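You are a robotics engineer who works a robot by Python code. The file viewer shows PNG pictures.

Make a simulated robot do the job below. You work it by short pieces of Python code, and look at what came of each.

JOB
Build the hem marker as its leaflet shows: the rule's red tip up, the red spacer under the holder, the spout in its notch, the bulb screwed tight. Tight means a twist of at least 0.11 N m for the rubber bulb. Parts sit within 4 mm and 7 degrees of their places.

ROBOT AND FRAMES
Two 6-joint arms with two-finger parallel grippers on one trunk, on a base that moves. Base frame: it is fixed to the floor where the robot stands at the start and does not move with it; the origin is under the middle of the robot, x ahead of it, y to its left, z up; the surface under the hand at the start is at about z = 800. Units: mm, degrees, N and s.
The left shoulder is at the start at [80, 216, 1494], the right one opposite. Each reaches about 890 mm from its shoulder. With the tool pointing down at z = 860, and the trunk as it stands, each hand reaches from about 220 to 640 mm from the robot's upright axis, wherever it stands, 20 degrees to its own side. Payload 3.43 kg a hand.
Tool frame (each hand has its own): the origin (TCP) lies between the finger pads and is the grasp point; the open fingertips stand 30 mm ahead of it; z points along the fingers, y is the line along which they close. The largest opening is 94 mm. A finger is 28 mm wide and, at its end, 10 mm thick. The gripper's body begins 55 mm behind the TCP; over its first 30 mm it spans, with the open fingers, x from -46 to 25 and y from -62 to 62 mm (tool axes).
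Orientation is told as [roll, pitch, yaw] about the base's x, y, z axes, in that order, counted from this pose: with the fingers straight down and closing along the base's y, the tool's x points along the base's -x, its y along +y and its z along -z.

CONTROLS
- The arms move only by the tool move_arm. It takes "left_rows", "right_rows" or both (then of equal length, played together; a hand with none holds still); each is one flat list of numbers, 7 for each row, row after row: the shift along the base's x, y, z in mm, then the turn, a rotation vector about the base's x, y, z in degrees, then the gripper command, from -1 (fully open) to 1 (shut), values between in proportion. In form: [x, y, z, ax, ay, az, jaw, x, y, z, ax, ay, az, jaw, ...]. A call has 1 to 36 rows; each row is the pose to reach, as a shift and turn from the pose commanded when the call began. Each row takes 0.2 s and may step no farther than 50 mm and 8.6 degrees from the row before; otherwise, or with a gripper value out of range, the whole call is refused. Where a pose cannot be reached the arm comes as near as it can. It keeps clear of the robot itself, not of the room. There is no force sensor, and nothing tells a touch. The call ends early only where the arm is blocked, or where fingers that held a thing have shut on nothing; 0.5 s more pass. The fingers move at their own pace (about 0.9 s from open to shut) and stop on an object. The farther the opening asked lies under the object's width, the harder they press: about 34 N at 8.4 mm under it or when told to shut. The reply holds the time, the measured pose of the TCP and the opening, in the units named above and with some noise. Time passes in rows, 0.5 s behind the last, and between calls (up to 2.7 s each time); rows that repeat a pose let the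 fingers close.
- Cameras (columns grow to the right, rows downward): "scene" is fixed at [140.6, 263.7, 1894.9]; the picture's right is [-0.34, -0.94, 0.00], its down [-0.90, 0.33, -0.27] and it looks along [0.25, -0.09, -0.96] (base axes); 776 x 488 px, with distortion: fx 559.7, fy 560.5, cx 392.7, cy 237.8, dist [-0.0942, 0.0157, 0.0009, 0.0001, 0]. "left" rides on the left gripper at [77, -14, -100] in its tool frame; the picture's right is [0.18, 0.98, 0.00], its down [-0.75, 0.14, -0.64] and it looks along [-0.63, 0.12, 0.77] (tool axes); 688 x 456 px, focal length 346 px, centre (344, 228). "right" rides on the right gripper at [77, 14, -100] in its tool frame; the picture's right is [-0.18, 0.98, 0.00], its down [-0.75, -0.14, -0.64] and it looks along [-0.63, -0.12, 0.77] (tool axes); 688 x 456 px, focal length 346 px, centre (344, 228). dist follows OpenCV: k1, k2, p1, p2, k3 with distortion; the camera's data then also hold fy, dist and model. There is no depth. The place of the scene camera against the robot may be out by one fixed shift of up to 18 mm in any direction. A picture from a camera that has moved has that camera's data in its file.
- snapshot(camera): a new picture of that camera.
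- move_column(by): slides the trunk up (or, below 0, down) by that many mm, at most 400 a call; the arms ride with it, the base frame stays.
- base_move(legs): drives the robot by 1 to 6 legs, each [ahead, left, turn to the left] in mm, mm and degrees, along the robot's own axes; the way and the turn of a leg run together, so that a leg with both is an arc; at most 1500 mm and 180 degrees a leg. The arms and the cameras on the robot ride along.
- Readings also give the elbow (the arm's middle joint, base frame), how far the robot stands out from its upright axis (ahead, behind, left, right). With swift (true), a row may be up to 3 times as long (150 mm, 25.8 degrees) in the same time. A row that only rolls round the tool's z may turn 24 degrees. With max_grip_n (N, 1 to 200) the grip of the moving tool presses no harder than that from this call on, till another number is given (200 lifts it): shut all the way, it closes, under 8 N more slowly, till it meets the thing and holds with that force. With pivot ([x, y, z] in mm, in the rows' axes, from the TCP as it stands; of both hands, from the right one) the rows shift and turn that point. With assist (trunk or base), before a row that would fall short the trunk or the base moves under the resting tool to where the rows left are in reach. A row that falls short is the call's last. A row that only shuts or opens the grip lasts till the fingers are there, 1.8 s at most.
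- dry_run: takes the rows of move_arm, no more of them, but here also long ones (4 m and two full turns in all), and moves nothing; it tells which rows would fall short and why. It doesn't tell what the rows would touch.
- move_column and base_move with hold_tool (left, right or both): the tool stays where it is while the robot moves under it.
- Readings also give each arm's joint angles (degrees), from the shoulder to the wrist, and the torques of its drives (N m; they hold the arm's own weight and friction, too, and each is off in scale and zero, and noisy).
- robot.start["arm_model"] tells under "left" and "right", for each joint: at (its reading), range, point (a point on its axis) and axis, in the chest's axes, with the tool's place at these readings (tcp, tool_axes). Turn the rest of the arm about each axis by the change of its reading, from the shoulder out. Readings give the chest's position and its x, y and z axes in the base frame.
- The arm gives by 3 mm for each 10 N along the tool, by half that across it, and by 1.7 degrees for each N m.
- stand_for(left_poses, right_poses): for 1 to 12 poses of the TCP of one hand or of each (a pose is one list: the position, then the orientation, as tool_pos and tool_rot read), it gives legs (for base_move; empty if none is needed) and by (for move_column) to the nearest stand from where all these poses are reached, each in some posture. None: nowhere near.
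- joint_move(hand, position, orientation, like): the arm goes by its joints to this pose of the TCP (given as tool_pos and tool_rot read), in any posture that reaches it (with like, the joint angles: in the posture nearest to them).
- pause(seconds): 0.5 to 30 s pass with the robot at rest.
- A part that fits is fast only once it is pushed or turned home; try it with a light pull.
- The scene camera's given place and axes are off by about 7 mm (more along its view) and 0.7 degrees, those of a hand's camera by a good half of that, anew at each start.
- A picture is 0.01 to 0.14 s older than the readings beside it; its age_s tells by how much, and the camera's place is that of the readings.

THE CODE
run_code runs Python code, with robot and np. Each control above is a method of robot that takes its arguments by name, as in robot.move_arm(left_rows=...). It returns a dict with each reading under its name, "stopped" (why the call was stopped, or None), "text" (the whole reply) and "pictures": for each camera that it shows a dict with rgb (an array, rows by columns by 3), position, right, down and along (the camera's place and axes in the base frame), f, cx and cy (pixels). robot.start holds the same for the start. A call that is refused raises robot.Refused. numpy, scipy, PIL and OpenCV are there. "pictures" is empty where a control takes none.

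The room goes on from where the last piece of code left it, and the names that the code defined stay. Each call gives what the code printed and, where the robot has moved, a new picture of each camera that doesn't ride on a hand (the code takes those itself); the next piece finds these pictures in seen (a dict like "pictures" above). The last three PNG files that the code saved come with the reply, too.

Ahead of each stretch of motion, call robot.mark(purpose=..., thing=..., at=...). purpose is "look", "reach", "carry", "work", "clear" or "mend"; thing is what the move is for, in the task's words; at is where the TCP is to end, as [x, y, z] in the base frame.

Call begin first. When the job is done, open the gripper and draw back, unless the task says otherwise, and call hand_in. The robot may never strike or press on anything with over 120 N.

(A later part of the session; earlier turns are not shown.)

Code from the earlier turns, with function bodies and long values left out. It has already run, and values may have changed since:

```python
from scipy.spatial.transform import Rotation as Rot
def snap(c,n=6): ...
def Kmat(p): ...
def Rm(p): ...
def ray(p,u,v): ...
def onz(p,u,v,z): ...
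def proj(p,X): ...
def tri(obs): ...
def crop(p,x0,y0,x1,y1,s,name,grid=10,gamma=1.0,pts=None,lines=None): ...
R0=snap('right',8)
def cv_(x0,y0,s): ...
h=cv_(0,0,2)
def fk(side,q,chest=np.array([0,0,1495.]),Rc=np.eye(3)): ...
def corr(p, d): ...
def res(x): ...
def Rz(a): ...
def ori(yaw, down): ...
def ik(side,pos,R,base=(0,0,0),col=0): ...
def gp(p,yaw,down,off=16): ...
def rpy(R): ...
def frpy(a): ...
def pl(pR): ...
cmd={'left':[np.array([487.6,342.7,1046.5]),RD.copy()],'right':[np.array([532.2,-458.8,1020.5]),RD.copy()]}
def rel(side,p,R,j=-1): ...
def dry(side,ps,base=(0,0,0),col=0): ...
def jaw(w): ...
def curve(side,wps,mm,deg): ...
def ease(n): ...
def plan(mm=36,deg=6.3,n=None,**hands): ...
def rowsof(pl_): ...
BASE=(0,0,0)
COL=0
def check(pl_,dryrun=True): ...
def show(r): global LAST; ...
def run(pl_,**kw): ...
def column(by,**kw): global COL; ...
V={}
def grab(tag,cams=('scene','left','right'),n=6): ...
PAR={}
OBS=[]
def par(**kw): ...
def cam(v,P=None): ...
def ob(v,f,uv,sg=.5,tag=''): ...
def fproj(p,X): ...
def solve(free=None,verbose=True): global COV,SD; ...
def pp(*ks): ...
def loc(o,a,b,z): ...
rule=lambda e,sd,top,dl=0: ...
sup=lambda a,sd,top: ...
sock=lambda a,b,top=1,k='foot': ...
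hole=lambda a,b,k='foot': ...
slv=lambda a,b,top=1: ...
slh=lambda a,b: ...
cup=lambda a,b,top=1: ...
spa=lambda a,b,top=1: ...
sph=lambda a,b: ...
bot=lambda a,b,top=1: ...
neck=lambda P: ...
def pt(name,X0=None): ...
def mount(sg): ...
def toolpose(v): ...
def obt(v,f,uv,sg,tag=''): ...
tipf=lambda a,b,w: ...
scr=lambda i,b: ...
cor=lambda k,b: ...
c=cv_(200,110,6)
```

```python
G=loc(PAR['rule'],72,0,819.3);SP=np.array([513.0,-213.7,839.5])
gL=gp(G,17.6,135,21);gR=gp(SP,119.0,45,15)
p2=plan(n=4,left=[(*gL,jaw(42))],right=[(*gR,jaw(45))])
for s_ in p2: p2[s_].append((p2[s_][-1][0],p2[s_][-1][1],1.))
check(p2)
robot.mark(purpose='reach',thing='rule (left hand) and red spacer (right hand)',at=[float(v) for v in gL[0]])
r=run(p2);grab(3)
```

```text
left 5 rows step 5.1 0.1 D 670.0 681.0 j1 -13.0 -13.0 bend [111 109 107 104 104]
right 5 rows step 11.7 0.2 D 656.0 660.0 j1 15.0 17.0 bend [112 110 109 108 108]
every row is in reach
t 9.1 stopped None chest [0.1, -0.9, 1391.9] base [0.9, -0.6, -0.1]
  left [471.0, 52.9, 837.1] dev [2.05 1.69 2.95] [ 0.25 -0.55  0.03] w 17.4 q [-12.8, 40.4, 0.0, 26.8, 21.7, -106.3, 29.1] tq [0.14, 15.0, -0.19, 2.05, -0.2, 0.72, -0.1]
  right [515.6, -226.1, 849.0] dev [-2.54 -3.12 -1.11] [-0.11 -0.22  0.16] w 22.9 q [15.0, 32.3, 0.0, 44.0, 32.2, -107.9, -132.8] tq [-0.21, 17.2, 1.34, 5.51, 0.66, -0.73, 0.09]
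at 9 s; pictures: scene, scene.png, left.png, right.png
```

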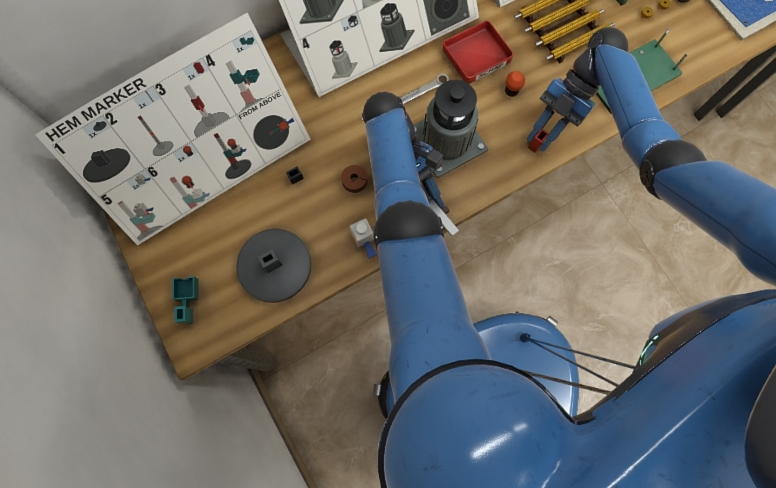

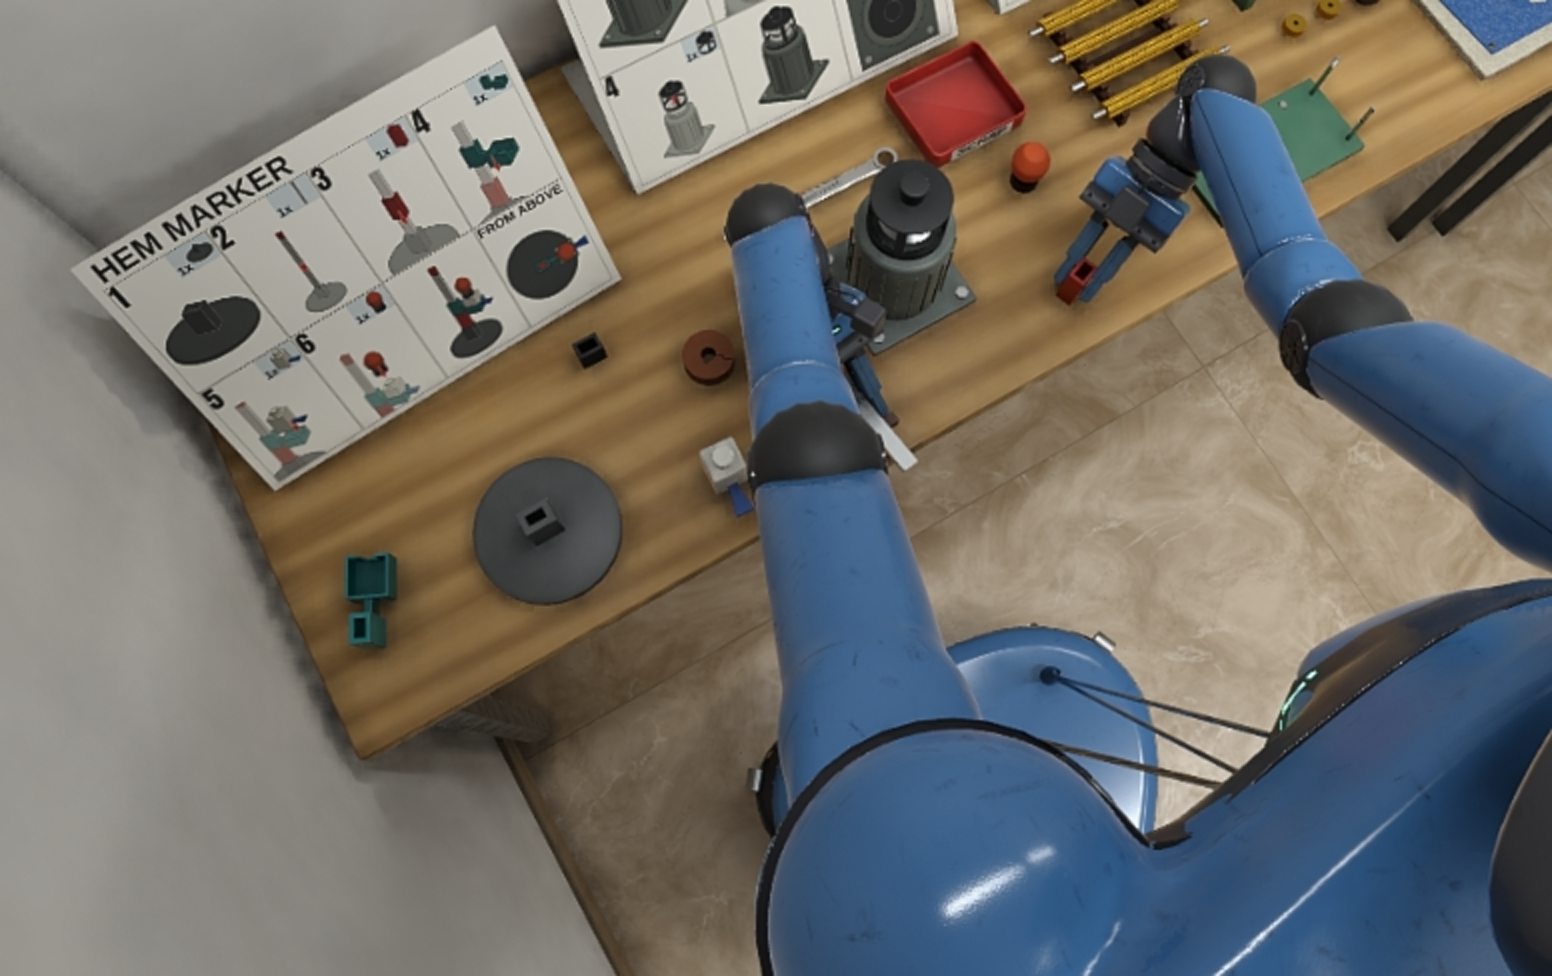

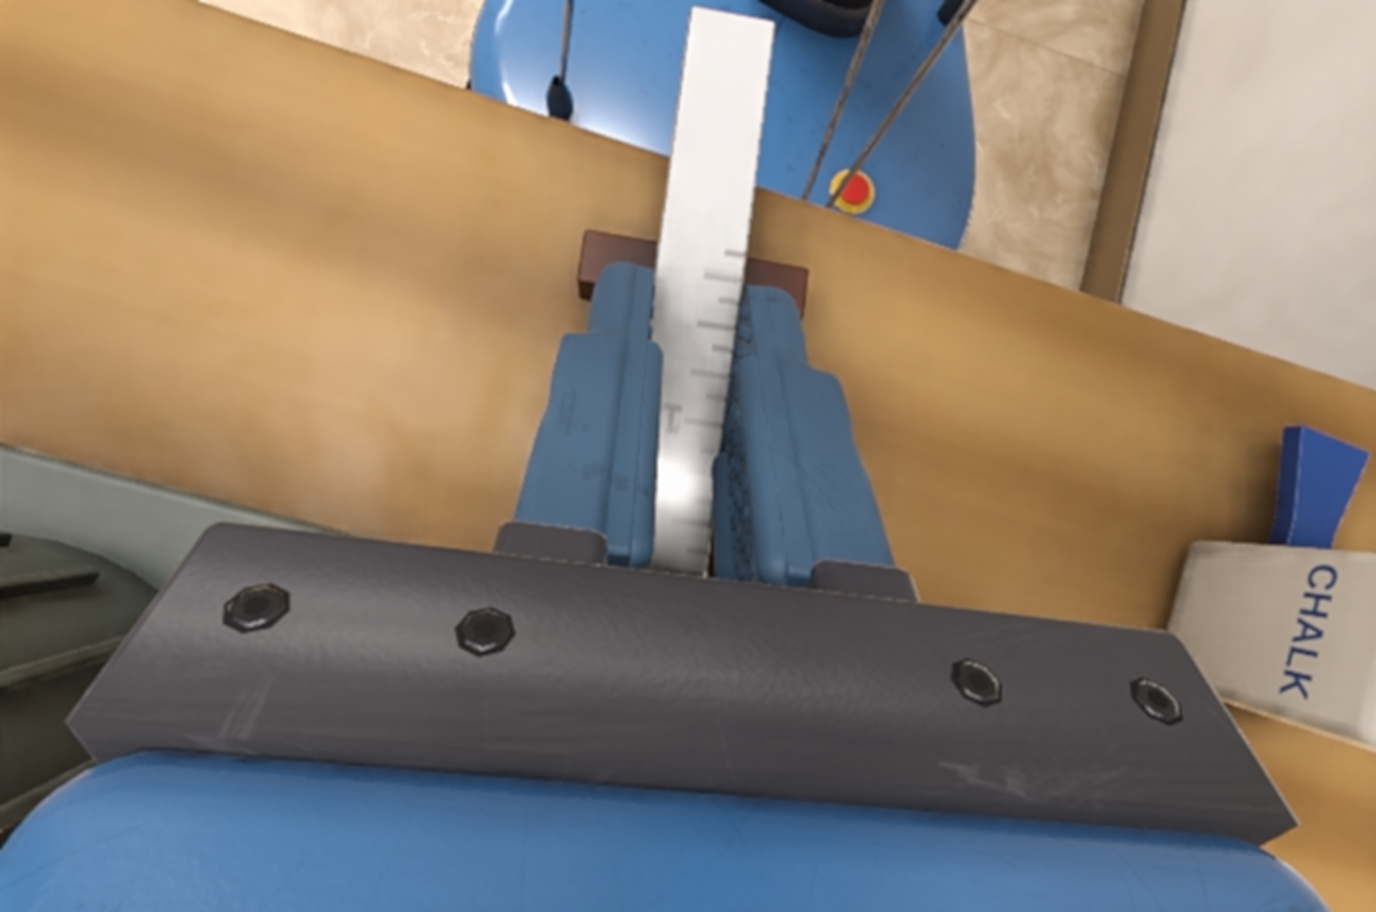

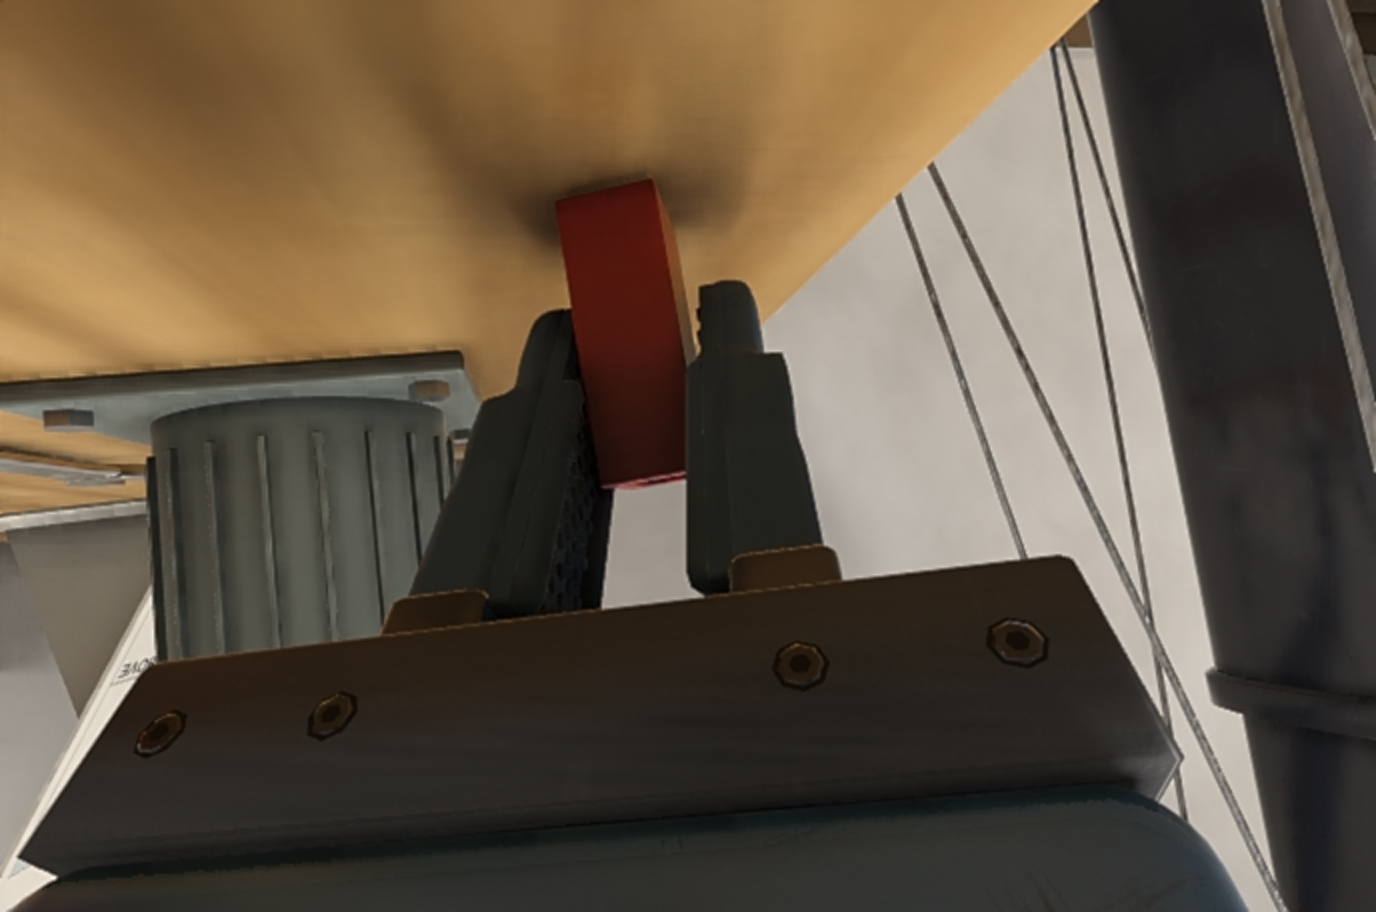

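```python
for v in ['L3','R3']: p,R=toolpose(v);print(p-V[v]['cmd'][0],rpy(R))
for sd in cmd: print(fk(sd,LAST[sd+'_joint angles'],np.array([0,0,1393]))[0]-cmd[sd][0])
def onplane(p,u,v,n,d):
    r=ray(p,u,v);o=np.array(p['position']);n=np.array(n,float);return o+r*(d-n@o)/(n@r)
lt,rt=cam('LT'),cam('RT')
for q,y in [((279,162),-24),((417,185),24),((275,214),-24),((399,233),24)]: print(onplane(lt,*q,[0,1,0],y),[onplane(lt,*q,[1,0,0],x_) for x_ in (14,-10,-14)])
for q,y in [((247,197),-26),((264,242),-26)]: print(onplane(rt,*q,[0,1,0],y))
crop(V['R3'],230,80,420,310,5,'a.png',gamma=.55)
crop(V['S3'],515,100,585,165,14,'b.png',gamma=.7)
crop(R0,80,150,260,340,6,'c.png',gamma=.55)
```

```text
[2.36 0.37 3.13] [ 0.09 44.4  17.75]
[-1.6  -1.33 -2.08] [ -0.09 -44.63 119.02]
[1.89 0.96 3.77]
[-1.44 -2.05 -0.03]
[ 14.69 -24.     0.51] [array([ 14.  , -24.12,   1.67]), array([-10.  , -28.38,  42.18]), array([-14.  , -29.09,  48.93])]
[11.82 24.    4.38] [array([14.  , 22.67,  0.74]), array([-10.  ,  37.33,  40.87]), array([-14.  ,  39.77,  47.56])]
[ -5.67 -24.    -1.03] [array([ 14.  , -21.41, -25.3 ]), array([-10.  , -24.57,   4.3 ]), array([-14.  , -25.1 ,   9.24])]
[-10.91  24.     4.3 ] [array([ 14.  ,  12.89, -26.09]), array([-10.  ,  23.59,   3.19]), array([-14.  ,  25.38,   8.07])]
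[ 11.1  -26.     4.73]
[ -8.89 -26.     2.05]
at 9 s; pictures: a.png, b.png, c.png
```

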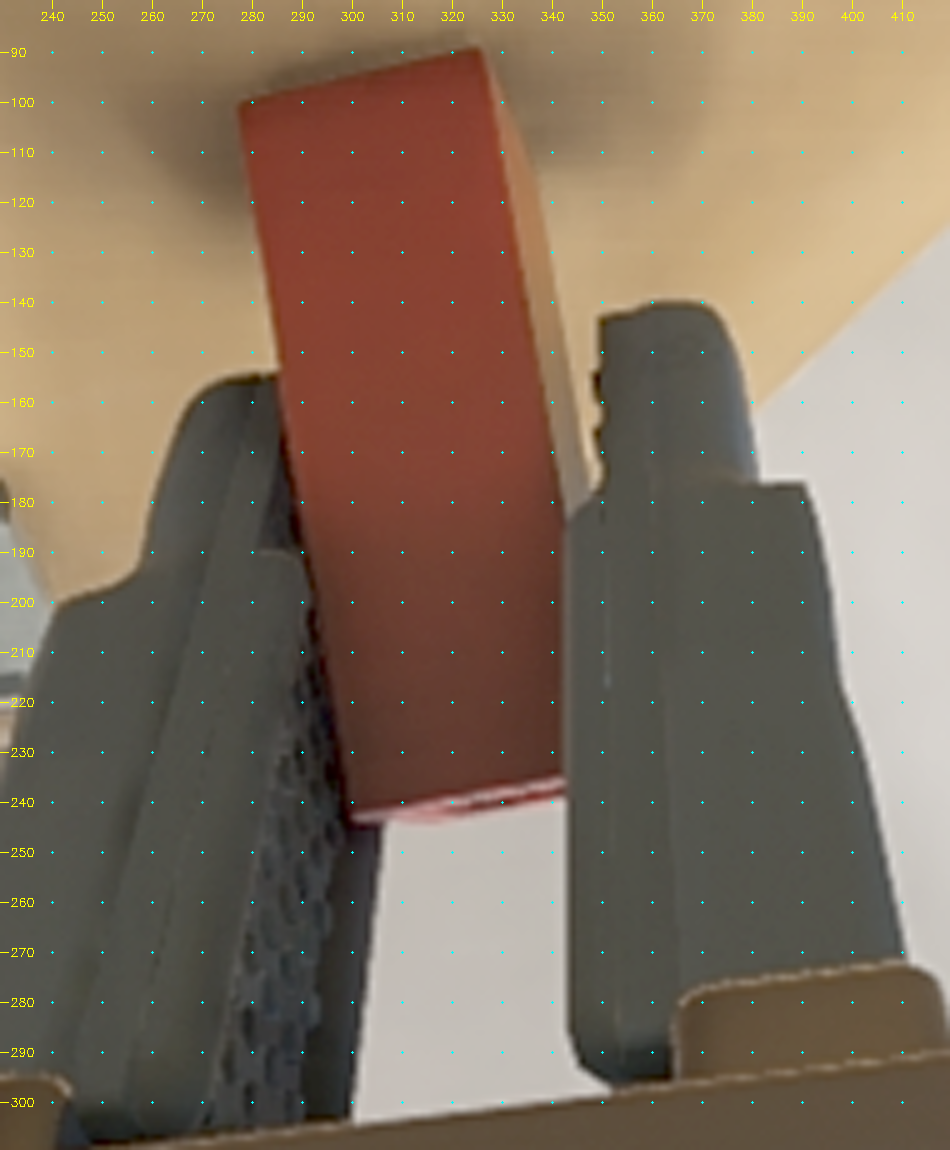

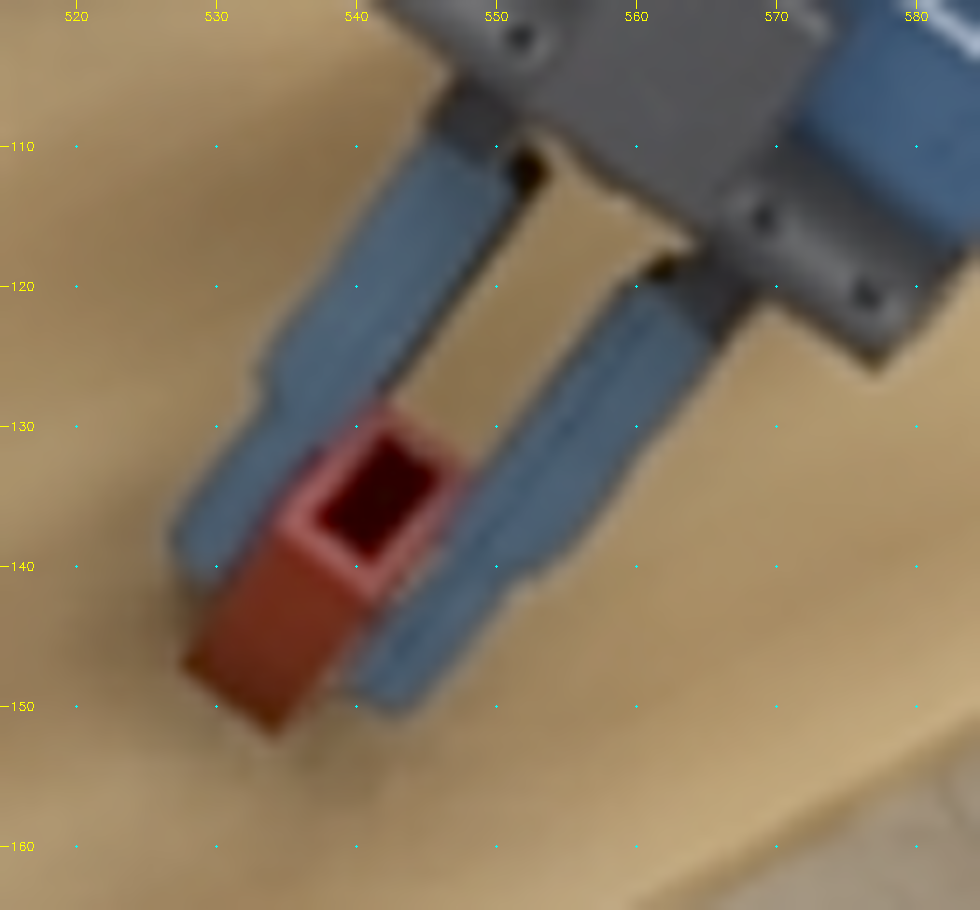

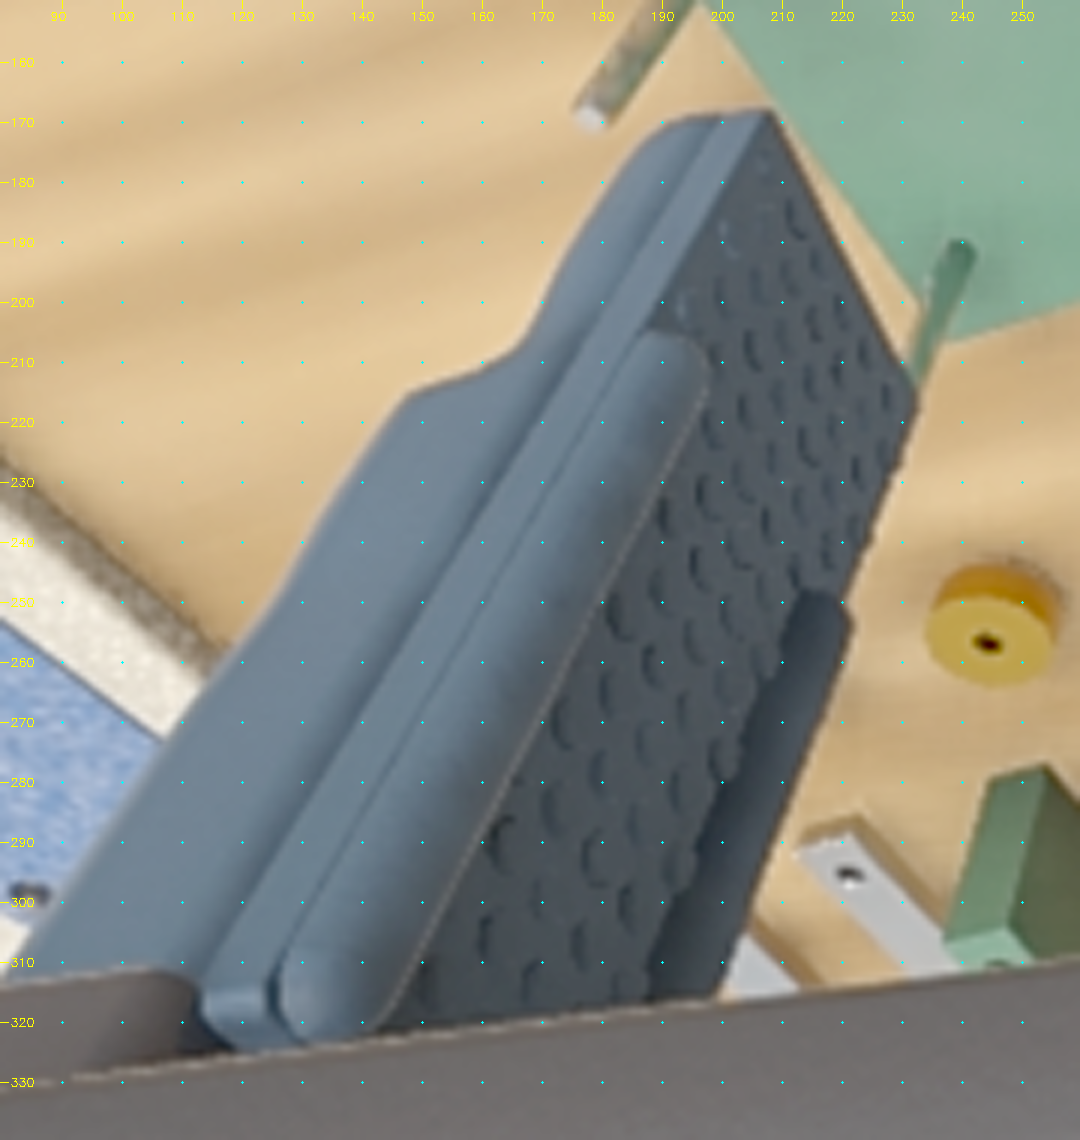

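```python
gR=gp([513.9,-213.0,843],119.0,45,20.5)
c0=cmd['right']
p3={'right':[(c0[0],c0[1],jaw(34)),((c0[0]+gR[0])/2,gR[1],jaw(34)),(*gR,jaw(34)),(*gR,1.)]}
robot.mark(purpose='mend',thing='red spacer',at=[float(v) for v in gR[0]])
r=run(p3);grab(4)
for v in ['L4','R4']: p,R=toolpose(v);print(p-V[v]['cmd'][0],rpy(R))
crop(V['R4'],230,60,420,290,5,'a.png',gamma=.55)
```

```text
t 11.2 stopped None chest [0.3, -0.9, 1391.8] base [1.0, -0.6, -0.1]
  left [471.4, 52.8, 837.1] dev [2.45 1.59 2.95] [ 0.11 -0.59 -0.23] w 17.4 q [-12.8, 40.5, 0.0, 26.7, 21.7, -106.2, 29.0] tq [0.27, 14.91, -0.33, 1.35, -0.21, 0.24, -0.12]
  right [520.2, -226.8, 857.4] dev [-0.73 -1.12 -0.1 ] [-0.05 -0.11 -0.07] w 19.5 q [15.0, 32.7, 0.0, 44.8, 32.5, -109.0, -132.1] tq [-0.66, 16.53, 1.02, 5.96, 0.55, -0.53, 0.2]
[2.85 0.32 3.21] [-0.03 44.39 17.6 ]
[-1.39  0.1  -1.5 ] [ -0.11 -44.89 119.08]
at 11 s; pictures: scene, left.png, right.png, a.png
```

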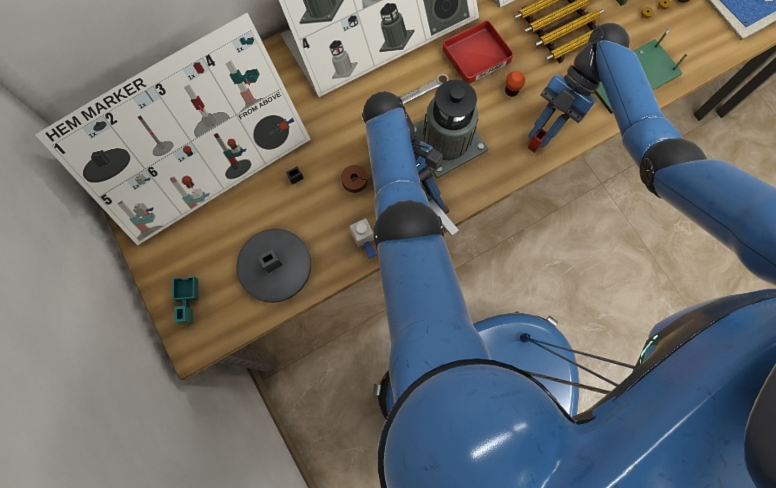

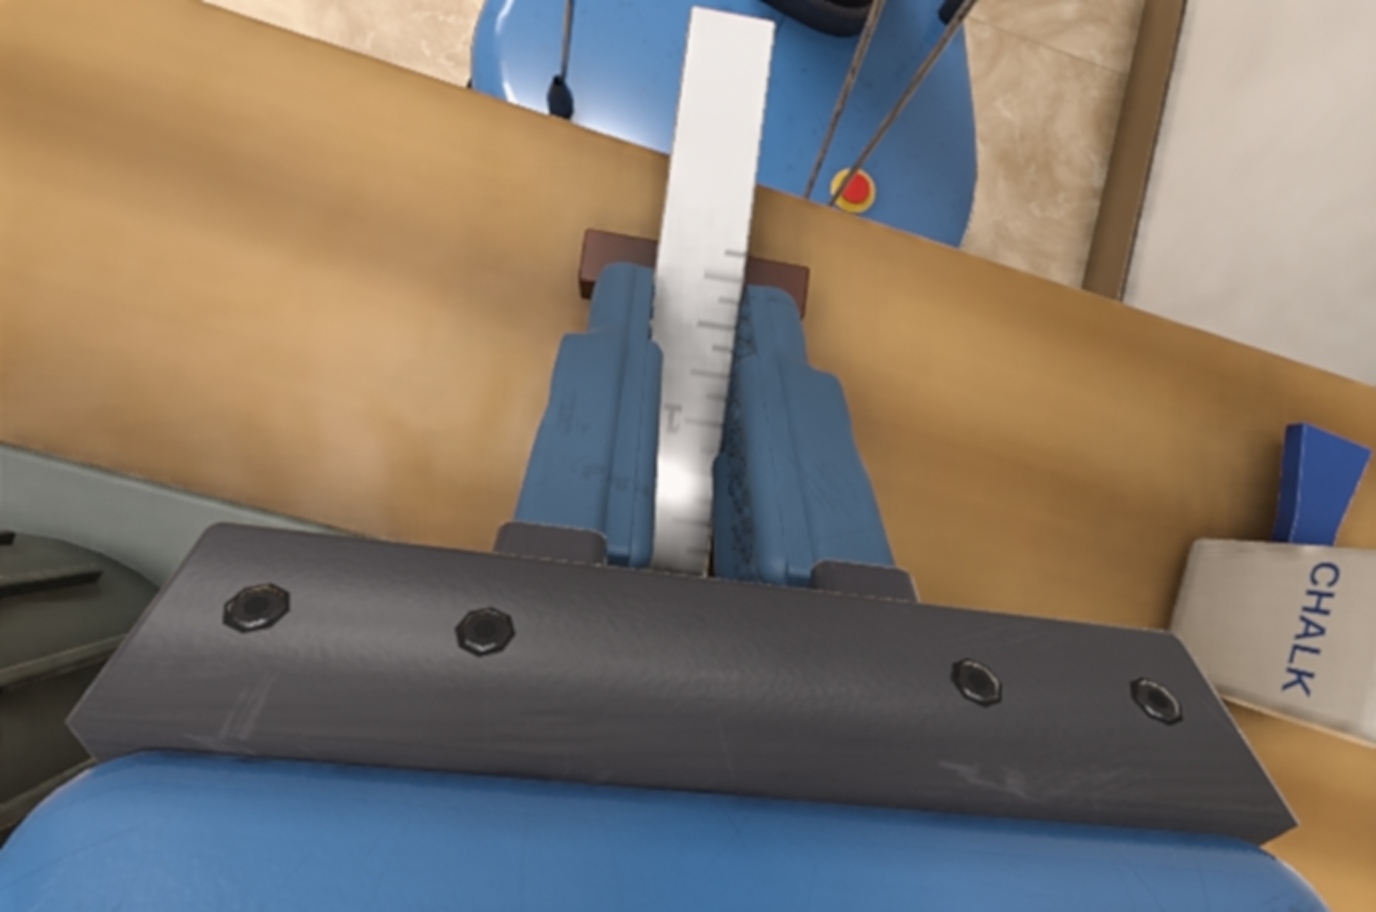

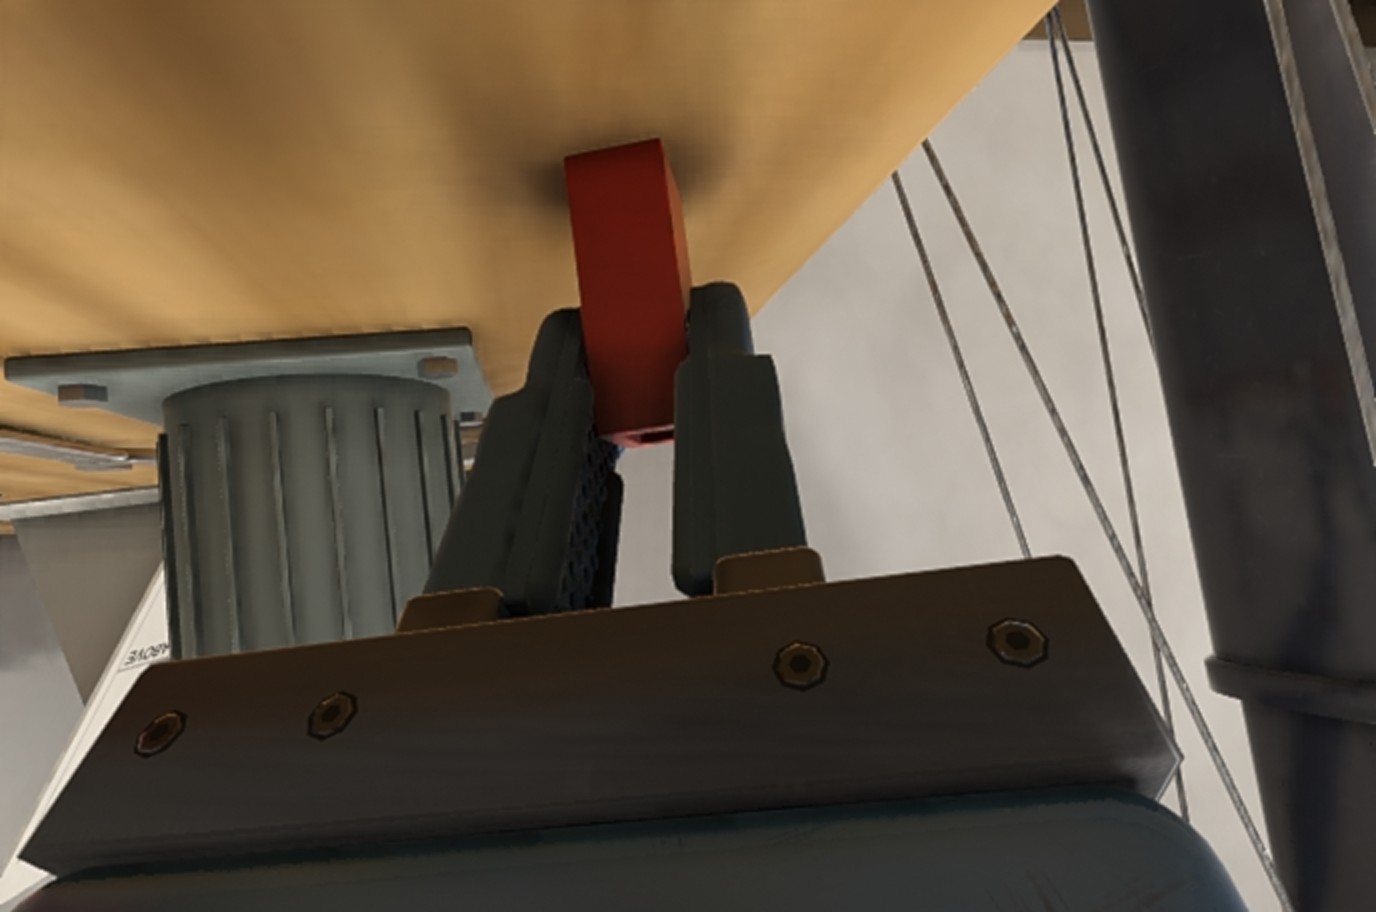

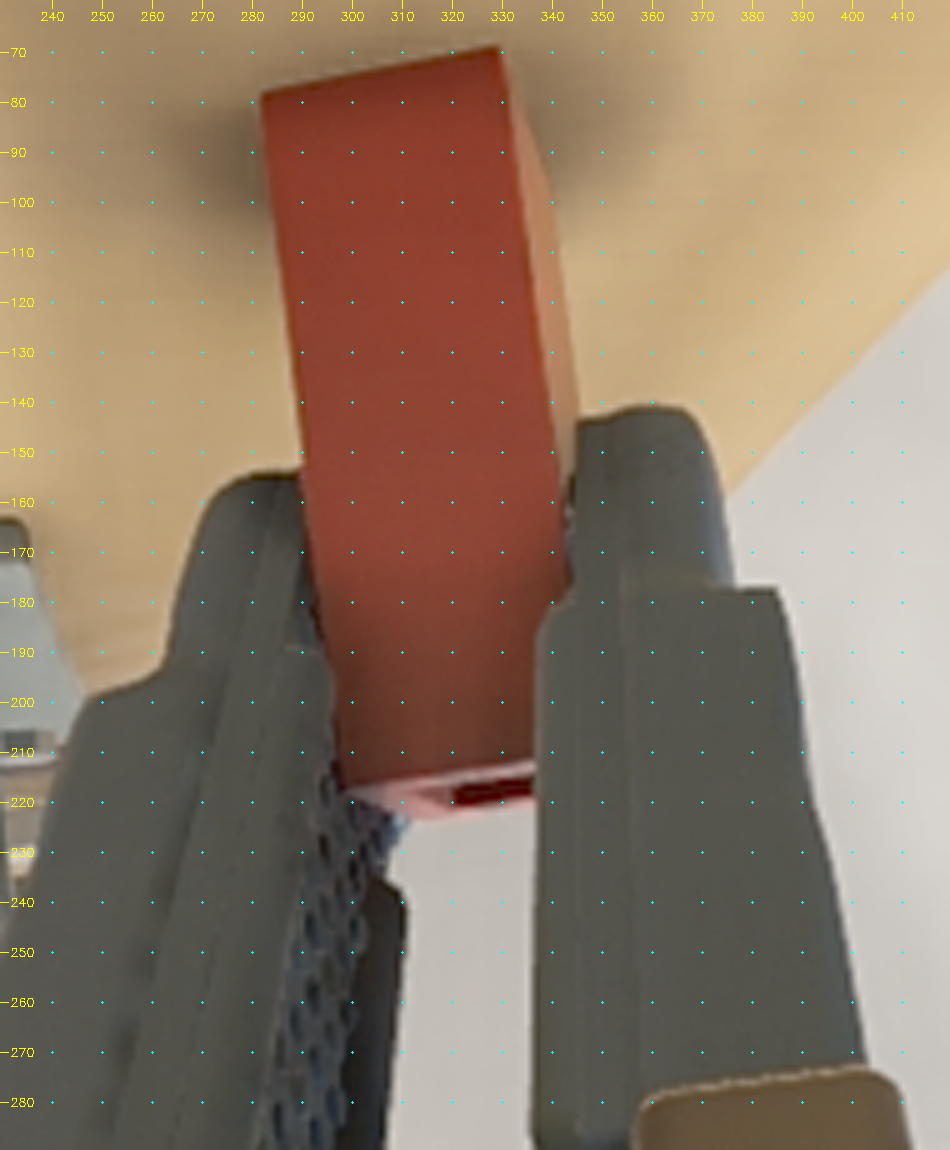

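```python
# held parts: pose in tool frame (origin bottom centre; x = away from hand, y = left, z = up)
def held(tp,tR,op,oR): return tR.T@(np.array(op)-tp),tR.T@oR
def place(H,op,oR): R=oR@H[1].T;return np.array(op,float)-R@H[0],R
def Ry(a): return Rot.from_euler('y',a,degrees=True).as_matrix()
HR=held(np.array([471.4,51.9,837.3]),ori(17.6,134.4),[386.2,24.87,818.9],Rz(17.6)@Ry(90));print(HR)
HS=held(np.array([519.9,-226.0,856.6]),ori(119,45),[513.05,-213.6,800.7],Rz(119));print(HS)
FT=np.array([457.3,388.0,861.]);fy=9.9;f_=Rz(fy)[:,0];l_=Rz(fy)[:,1];Z=np.array([0,0,1.])
endL=place(HR,FT-45*f_-8*l_+16*Z,Rz(fy))
p4=plan(left=[gp(G+[0,0,28],17.6,131,21),gp([452,90,905],16,108,21),gp([430,210,955],13,72,21),endL],
        right=[gp([510,-208,862],115,45,20.5),gp([475,-160,915],96,45,20.5),gp([455,-30,1000],92,45,20.5),gp([482,235,1035],99.9,45,20.5)],n=22)
check(p4)
for (p,R,j),(q,Q,k) in zip(p4['left'],p4['right']):
    a=p+R@HR[0];b=a+R@HR[1][:,2]*280;pts=np.linspace(a,b,20);hp=np.linspace(q+30*Q[:,2],q-205*Q[:,2],10)
    print(a.round(),b.round(),q.round(),np.linalg.norm(pts[:,None]-hp[None],axis=2).min().round(),np.linalg.norm(hp[:,:2]-[590,-42],axis=1).min().round())
```

```text
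(array([50.99, -0.  , 75.69]), array([[-0.7 ,  0.  , -0.71],
       [ 0.  ,  1.  ,  0.  ],
       [ 0.71, -0.  , -0.7 ]]))
(array([29.51, -0.02, 49.54]), array([[-0.71,  0.  , -0.71],
       [-0.  ,  1.  ,  0.  ],
       [ 0.71, -0.  , -0.71]]))
left 22 rows step 29.3 5.0 D 335.0 674.0 j1 -14.0 37.0 bend [109 114 118 121 122 123 123 123 123 122 120 117 114 109 104  98  91  84  77  71  69  68]
right 22 rows step 31.3 6.2 D 447.0 651.0 j1 -34.0 16.0 bend [110 112 114 114 113 113 113 112 112 111 109 107 106 104 102 101  99  97  95  93  92  91]
left hand would fall short: row 3, 4, 5, 6, 7, 8, 9, 10, 11, 12, 13, 14, 15, 16, 17, 18, 19, 20, 21, 22 (row 3: joint 5 at its end (1 is at the shoulder); short by 14.0 mm and 3.0 degrees; the last pose is in reach with the trunk moved by -100.0 mm; with assist the robot looks for a place from which the rows are in reach)
right hand would fall short: row 15, 16, 17, 18, 19, 20, 21, 22 (row 15: the arm would meet the other arm; short by 5.0 mm and 0.0 degrees; the last pose is in reach with the trunk moved by -50.0 mm; with assist the robot looks for a place from which the rows are in reach)
[384.  24. 822.] [651. 109. 824.] [ 520. -225.  864.] 258.0 182.0
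[384.  24. 835.] [650. 109. 847.] [ 516. -221.  877.] 253.0 180.0
[384.  26. 847.] [650. 109. 877.] [ 508. -213.  892.] 245.0 176.0
[385.  33. 855.] [648. 114. 908.] [ 495. -202.  905.] 237.0 171.0
[386.  44. 861.] [644. 121. 937.] [ 484. -188.  918.] 231.0 166.0
[387.  57. 865.] [639. 130. 964.] [ 476. -172.  931.] 226.0 160.0
[389.  70. 868.] [632. 140. 989.] [ 470. -154.  948.] 221.0 152.0
[390.  83. 872.] [ 623.  148. 1013.] [ 465. -131.  967.] 212.0 144.0
[391.  97. 875.] [ 612.  158. 1036.] [ 460. -106.  985.] 203.0 137.0
[393. 112. 879.] [ 600.  169. 1059.] [ 457.  -80. 1001.] 193.0 135.0
[394. 129. 883.] [ 586.  180. 1080.] [ 456.  -53. 1012.] 183.0 135.0
[395. 148. 886.] [ 571.  192. 1099.] [ 456.  -27. 1019.] 173.0 134.0
[396. 167. 888.] [ 555.  206. 1115.] [ 456.   -1. 1025.] 164.0 132.0
[398. 187. 888.] [ 538.  221. 1128.] [ 457.   26. 1030.] 156.0 130.0
[400. 209. 887.] [ 521.  237. 1138.] [ 459.   53. 1035.] 148.0 126.0
[402. 233. 885.] [ 504.  255. 1145.] [ 461.   81. 1039.] 141.0 120.0
[405. 259. 884.] [ 486.  276. 1151.] [ 464.  110. 1043.] 138.0 114.0
[407. 287. 882.] [ 467.  300. 1156.] [ 468.  139. 1046.] 137.0 113.0
[410. 318. 881.] [ 448.  325. 1158.] [ 473.  169. 1048.] 138.0 119.0
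[412. 346. 879.] [ 430.  350. 1158.] [ 479.  196. 1049.] 142.0 130.0
[414. 365. 878.] [ 419.  366. 1158.] [ 483.  213. 1049.] 145.0 140.0
[414. 372. 877.] [ 414.  372. 1157.] [ 484.  221. 1049.] 147.0 144.0
at 11 s; pictures: scene
```

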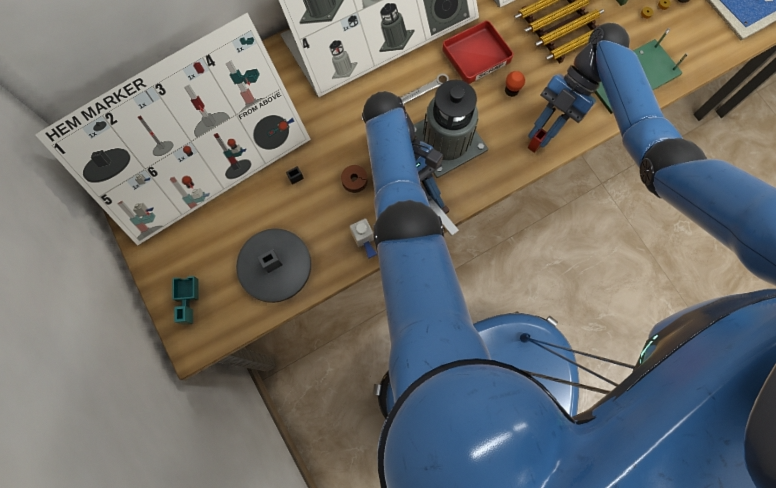

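```python
p4=plan(left=[gp(G+[3,2,17],17.6,132,21),gp([490,75,853],17,118,21),gp([525,125,888],16,98,21),gp([510,200,938],13,75,21),gp([445,300,950],11,56,21),endL],
        right=[gp([510,-208,860],114,45,20.5),gp([478,-165,912],94,45,20.5),gp([455,-30,1000],91,45,20.5),gp([482,235,1035],99.9,45,20.5)],n=22)
check(p4)
for (p,R,j),(q,Q,k) in zip(p4['left'],p4['right']):
    a=p+R@HR[0];b=a+R@HR[1][:,2]*280;pts=np.linspace(a,b,20);hp=np.linspace(q+30*Q[:,2],q-205*Q[:,2],10)
    print(a.round(),b.round(),q.round(),np.linalg.norm(pts[:,None]-hp[None],axis=2).min().round(),np.linalg.norm(hp[:,:2]-[590,-42],axis=1).min().round())
```

```text
left 22 rows step 31.0 5.1 D 351.0 673.0 j1 -13.0 37.0 bend [109 113 114 114 114 113 113 112 111 111 110 108 106 102  98  93  87  81  75  71  69  68]
right 22 rows step 32.8 6.5 D 445.0 653.0 j1 -34.0 16.0 bend [110 112 113 113 112 111 112 112 111 110 109 107 106 104 102 100  99  97  95  93  92  91]
left hand would fall short: row 20, 21, 22 (row 20: the arm would meet the robot's body; short by 9.0 mm and 1.0 degrees; the last pose is in reach with the trunk moved by -100.0 mm; with assist the robot looks for a place from which the rows are in reach)
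[385.  25. 823.] [651. 109. 825.] [ 520. -225.  862.] 259.0 183.0
[388.  27. 831.] [654. 111. 846.] [ 517. -222.  872.] 256.0 181.0
[398.  34. 831.] [663. 117. 868.] [ 510. -216.  885.] 253.0 177.0
[412.  45. 829.] [673. 126. 890.] [ 499. -207.  899.] 249.0 173.0
[425.  57. 829.] [681. 135. 913.] [ 489. -195.  911.] 246.0 168.0
[438.  69. 831.] [686. 144. 938.] [ 480. -181.  925.] 244.0 163.0
[452.  82. 834.] [690. 153. 963.] [ 474. -164.  941.] 242.0 155.0
[463.  97. 837.] [690. 163. 987.] [ 468. -142.  959.] 240.0 146.0
[470. 112. 842.] [ 684.  173. 1011.] [ 462. -117.  978.] 237.0 139.0
[474. 128. 849.] [ 674.  183. 1037.] [458. -89. 996.] 231.0 135.0
[476. 145. 857.] [ 660.  193. 1063.] [ 456.  -61. 1009.] 222.0 135.0
[477. 163. 865.] [ 643.  204. 1086.] [ 455.  -34. 1017.] 211.0 135.0
[476. 182. 871.] [ 625.  217. 1106.] [ 456.   -7. 1023.] 200.0 134.0
[474. 202. 873.] [ 604.  232. 1119.] [ 457.   20. 1029.] 189.0 132.0
[466. 225. 874.] [ 577.  250. 1130.] [ 458.   48. 1034.] 178.0 128.0
[454. 250. 875.] [ 546.  269. 1139.] [ 460.   77. 1039.] 167.0 123.0
[442. 276. 876.] [ 514.  291. 1146.] [ 464.  106. 1043.] 157.0 116.0
[432. 302. 876.] [ 485.  312. 1151.] [ 468.  136. 1046.] 150.0 114.0
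[425. 327. 876.] [ 458.  333. 1154.] [ 473.  167. 1048.] 145.0 119.0
[419. 351. 877.] [ 434.  354. 1156.] [ 479.  195. 1049.] 145.0 130.0
[416. 366. 877.] [ 420.  367. 1157.] [ 483.  213. 1049.] 146.0 140.0
[414. 372. 877.] [ 414.  372. 1157.] [ 484.  221. 1049.] 147.0 144.0
at 11 s; pictures: scene
```

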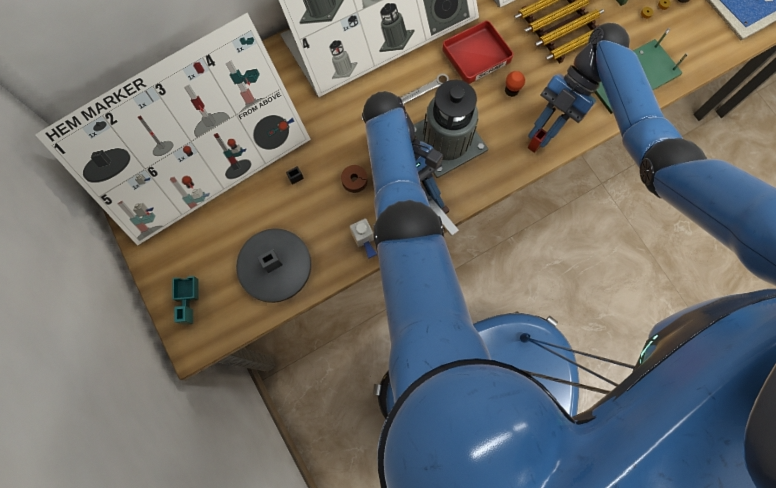

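```python
def dryq(side,ps,base=(0,0,0),col=None,pre=(),other=None):
    # emulate another base pose / column height
    col=COL if col is None else col
    rows=[]
    for p,R in pre: rows+=rel(side,p,R,1)
    Rb=Rz(BASE[2])@Rz(base[2]).T
    for p,R in ps: rows+=rel(side,Rb@(p-np.array([base[0],base[1],col]))+[BASE[0],BASE[1],COL],Rb@R,1)
    kw={side+'_rows':rows}
    if other is not None:
        o='left' if side=='right' else 'right';n=len(rows)//7
        kw[o+'_rows']=sum([rel(o,*other[min(i,len(other)-1)],1) for i in range(n)],[])
    try: return robot.dry_run(**kw)['text'][:150]
    except robot.Refused as e: return 'REF '+str(e)
pre=[w[:2] for w in p4['left'][1:18:2]]
for nm,ps in [('hover',place(HR,FT+10*Z,Rz(fy))),('hover-25',place(HR,FT-25*f_+12*Z,Rz(fy))),('in',place(HR,FT-50*Z,Rz(fy))),('hold top',gp([457,388,1140],9.9,45,21)),('hold mid',gp([457,388,1050],9.9,45,21)),('hold grasp',gp([418,584,835],75,45,21))]:
    for col in (-170,-102,-50,0):
        print(nm,col,np.array(ik('left',*ps,col=col)).round(),dryq('left',[ps],col=col,pre=pre))
```

```text
hover -170 [341.  34. -10. 133.  80.] every row is in reach
hover -102 [388.  34. -14. 124.  68.] every row is in reach
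hover -50 [428.  34. -15. 115.  58.] every row is in reach
hover 0 [469.  34. -15. 106.  50.] every row is in reach
hover-25 -170 [322.  36. -14. 137.  81.] every row is in reach
hover-25 -102 [372.  36. -18. 127.  68.] left hand would fall short: row 10 (row 10: the arm would meet the robot's body; short by 21.0 mm and 3.0 degrees; the last pose is in reach with the 
hover-25 -50 [413.  36. -19. 118.  59.] left hand would fall short: row 10 (row 10: the arm would meet the robot's body; short by 35.0 mm and 4.0 degrees; the last pose is in reach with the 
hover-25 0 [455.  36. -19. 109.  51.] left hand would fall short: row 10 (row 10: the arm would meet the robot's body; short by 53.0 mm and 5.0 degrees; the last pose is in reach with the 
in -170 [382.  34. -14. 125.  69.] every row is in reach
in -102 [435.  34. -15. 114.  57.] every row is in reach
in -50 [478.  34. -15. 104.  48.] every row is in reach
in 0 [520.  34. -13.  94.  40.] every row is in reach
hold top -170 [265.  33.  20. 148. 124.] left hand would fall short: row 10 (row 10: joint 3, 5 at its end (1 is at the shoulder); short by 56.0 mm and 2.0 degrees; the last pose is in reach 
hold top -102 [279.  33.   7. 145. 108.] every row is in reach
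hold top -50 [301.  33.  -1. 141.  97.] every row is in reach
hold top 0 [328.  33.  -7. 136.  86.] every row is in reach
hold mid -170 [287.  33.   3. 143. 103.] every row is in reach
hold mid -102 [321.  33.  -6. 137.  89.] every row is in reach
hold mid -50 [353.  33. -11. 131.  78.] every row is in reach
hold mid 0 [388.  33. -13. 124.  69.] every row is in reach
hold grasp -170 [493.  36.   2. 101.  67.] every row is in reach
hold grasp -102 [541.  36.   2.  88.  57.] every row is in reach
hold grasp -50 [580.  36.   4.  77.  49.] every row is in reach
hold grasp 0 [620.  36.   7.  63.  41.] every row is in reach
at 11 s; pictures: scene
```

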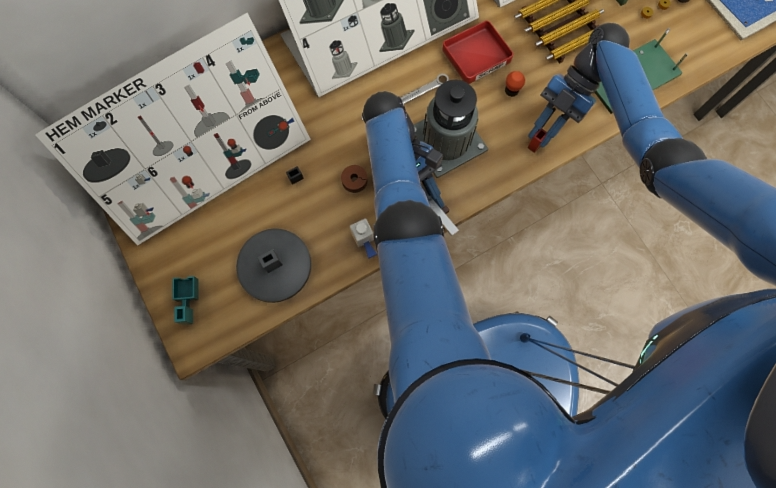

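```python
endL=place(HR,FT-4*f_-27*l_+15*Z,Rz(fy)@Ry(9))
p4=plan(left=[gp(G+[3,2,17],17.6,132,21),gp([490,75,853],17,118,21),gp([527,125,892],16,98,21),gp([520,200,943],13,75,21),endL],
        right=[gp([510,-208,860],114,45,20.5),gp([478,-165,912],94,45,20.5),gp([455,-30,1000],91,45,20.5),gp([482,235,1035],99.9,45,20.5)],n=22)
check(p4)
m=[]
for (p,R,j),(q,Q,k) in zip(p4['left'],p4['right']):
    a=p+R@HR[0];b=a+R@HR[1][:,2]*280;pts=np.linspace(a,b,20);hp=np.linspace(q+30*Q[:,2],q-205*Q[:,2],10)
    m.append(np.linalg.norm(pts[:,None]-hp[None],axis=2).min())
print(min(m))
if robot.dry_run(**rowsof(p4))['text'].startswith('every') and min(m)>110:
    robot.mark(purpose='carry',thing='rule (left hand) and red spacer (right hand)',at=[float(v) for v in place(HR,FT-48*Z,Rz(fy))[0]])
    r=run(p4);grab(5)
```

```text
left 22 rows step 29.2 4.9 D 385.0 674.0 j1 -13.0 26.0 bend [109 113 114 114 114 114 113 113 112 112 111 110 108 105 102  98  94  90  86  82  81  80]
right 22 rows step 32.8 6.5 D 445.0 653.0 j1 -34.0 16.0 bend [110 112 113 113 112 111 112 112 111 110 109 107 106 104 102 100  99  97  95  93  92  91]
every row is in reach
123.24428831756728
t 16.1 stopped None chest [1.4, -0.4, 1392.0] base [1.0, -0.6, -0.1]
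  left [455.8, 359.6, 967.5] dev [ 1.93 -0.4   0.34] [-0.13  0.28  0.14] w 17.5 q [25.7, -8.7, 0.0, 124.3, 9.3, -80.4, -14.3] tq [-0.07, 7.08, -0.43, 4.98, 0.07, 0.84, 0.0]
  right [486.0, 219.8, 1048.5] dev [ 1.51 -0.92 -1.  ] [-0.12  0.12  0.14] w 19.5 q [-34.1, 30.4, 0.0, 83.9, 40.2, -91.5, -56.3] tq [-0.23, 16.78, 1.1, 7.34, 0.81, 0.43, 0.31]
at 16 s; pictures: scene, scene.png, left.png, right.png
```

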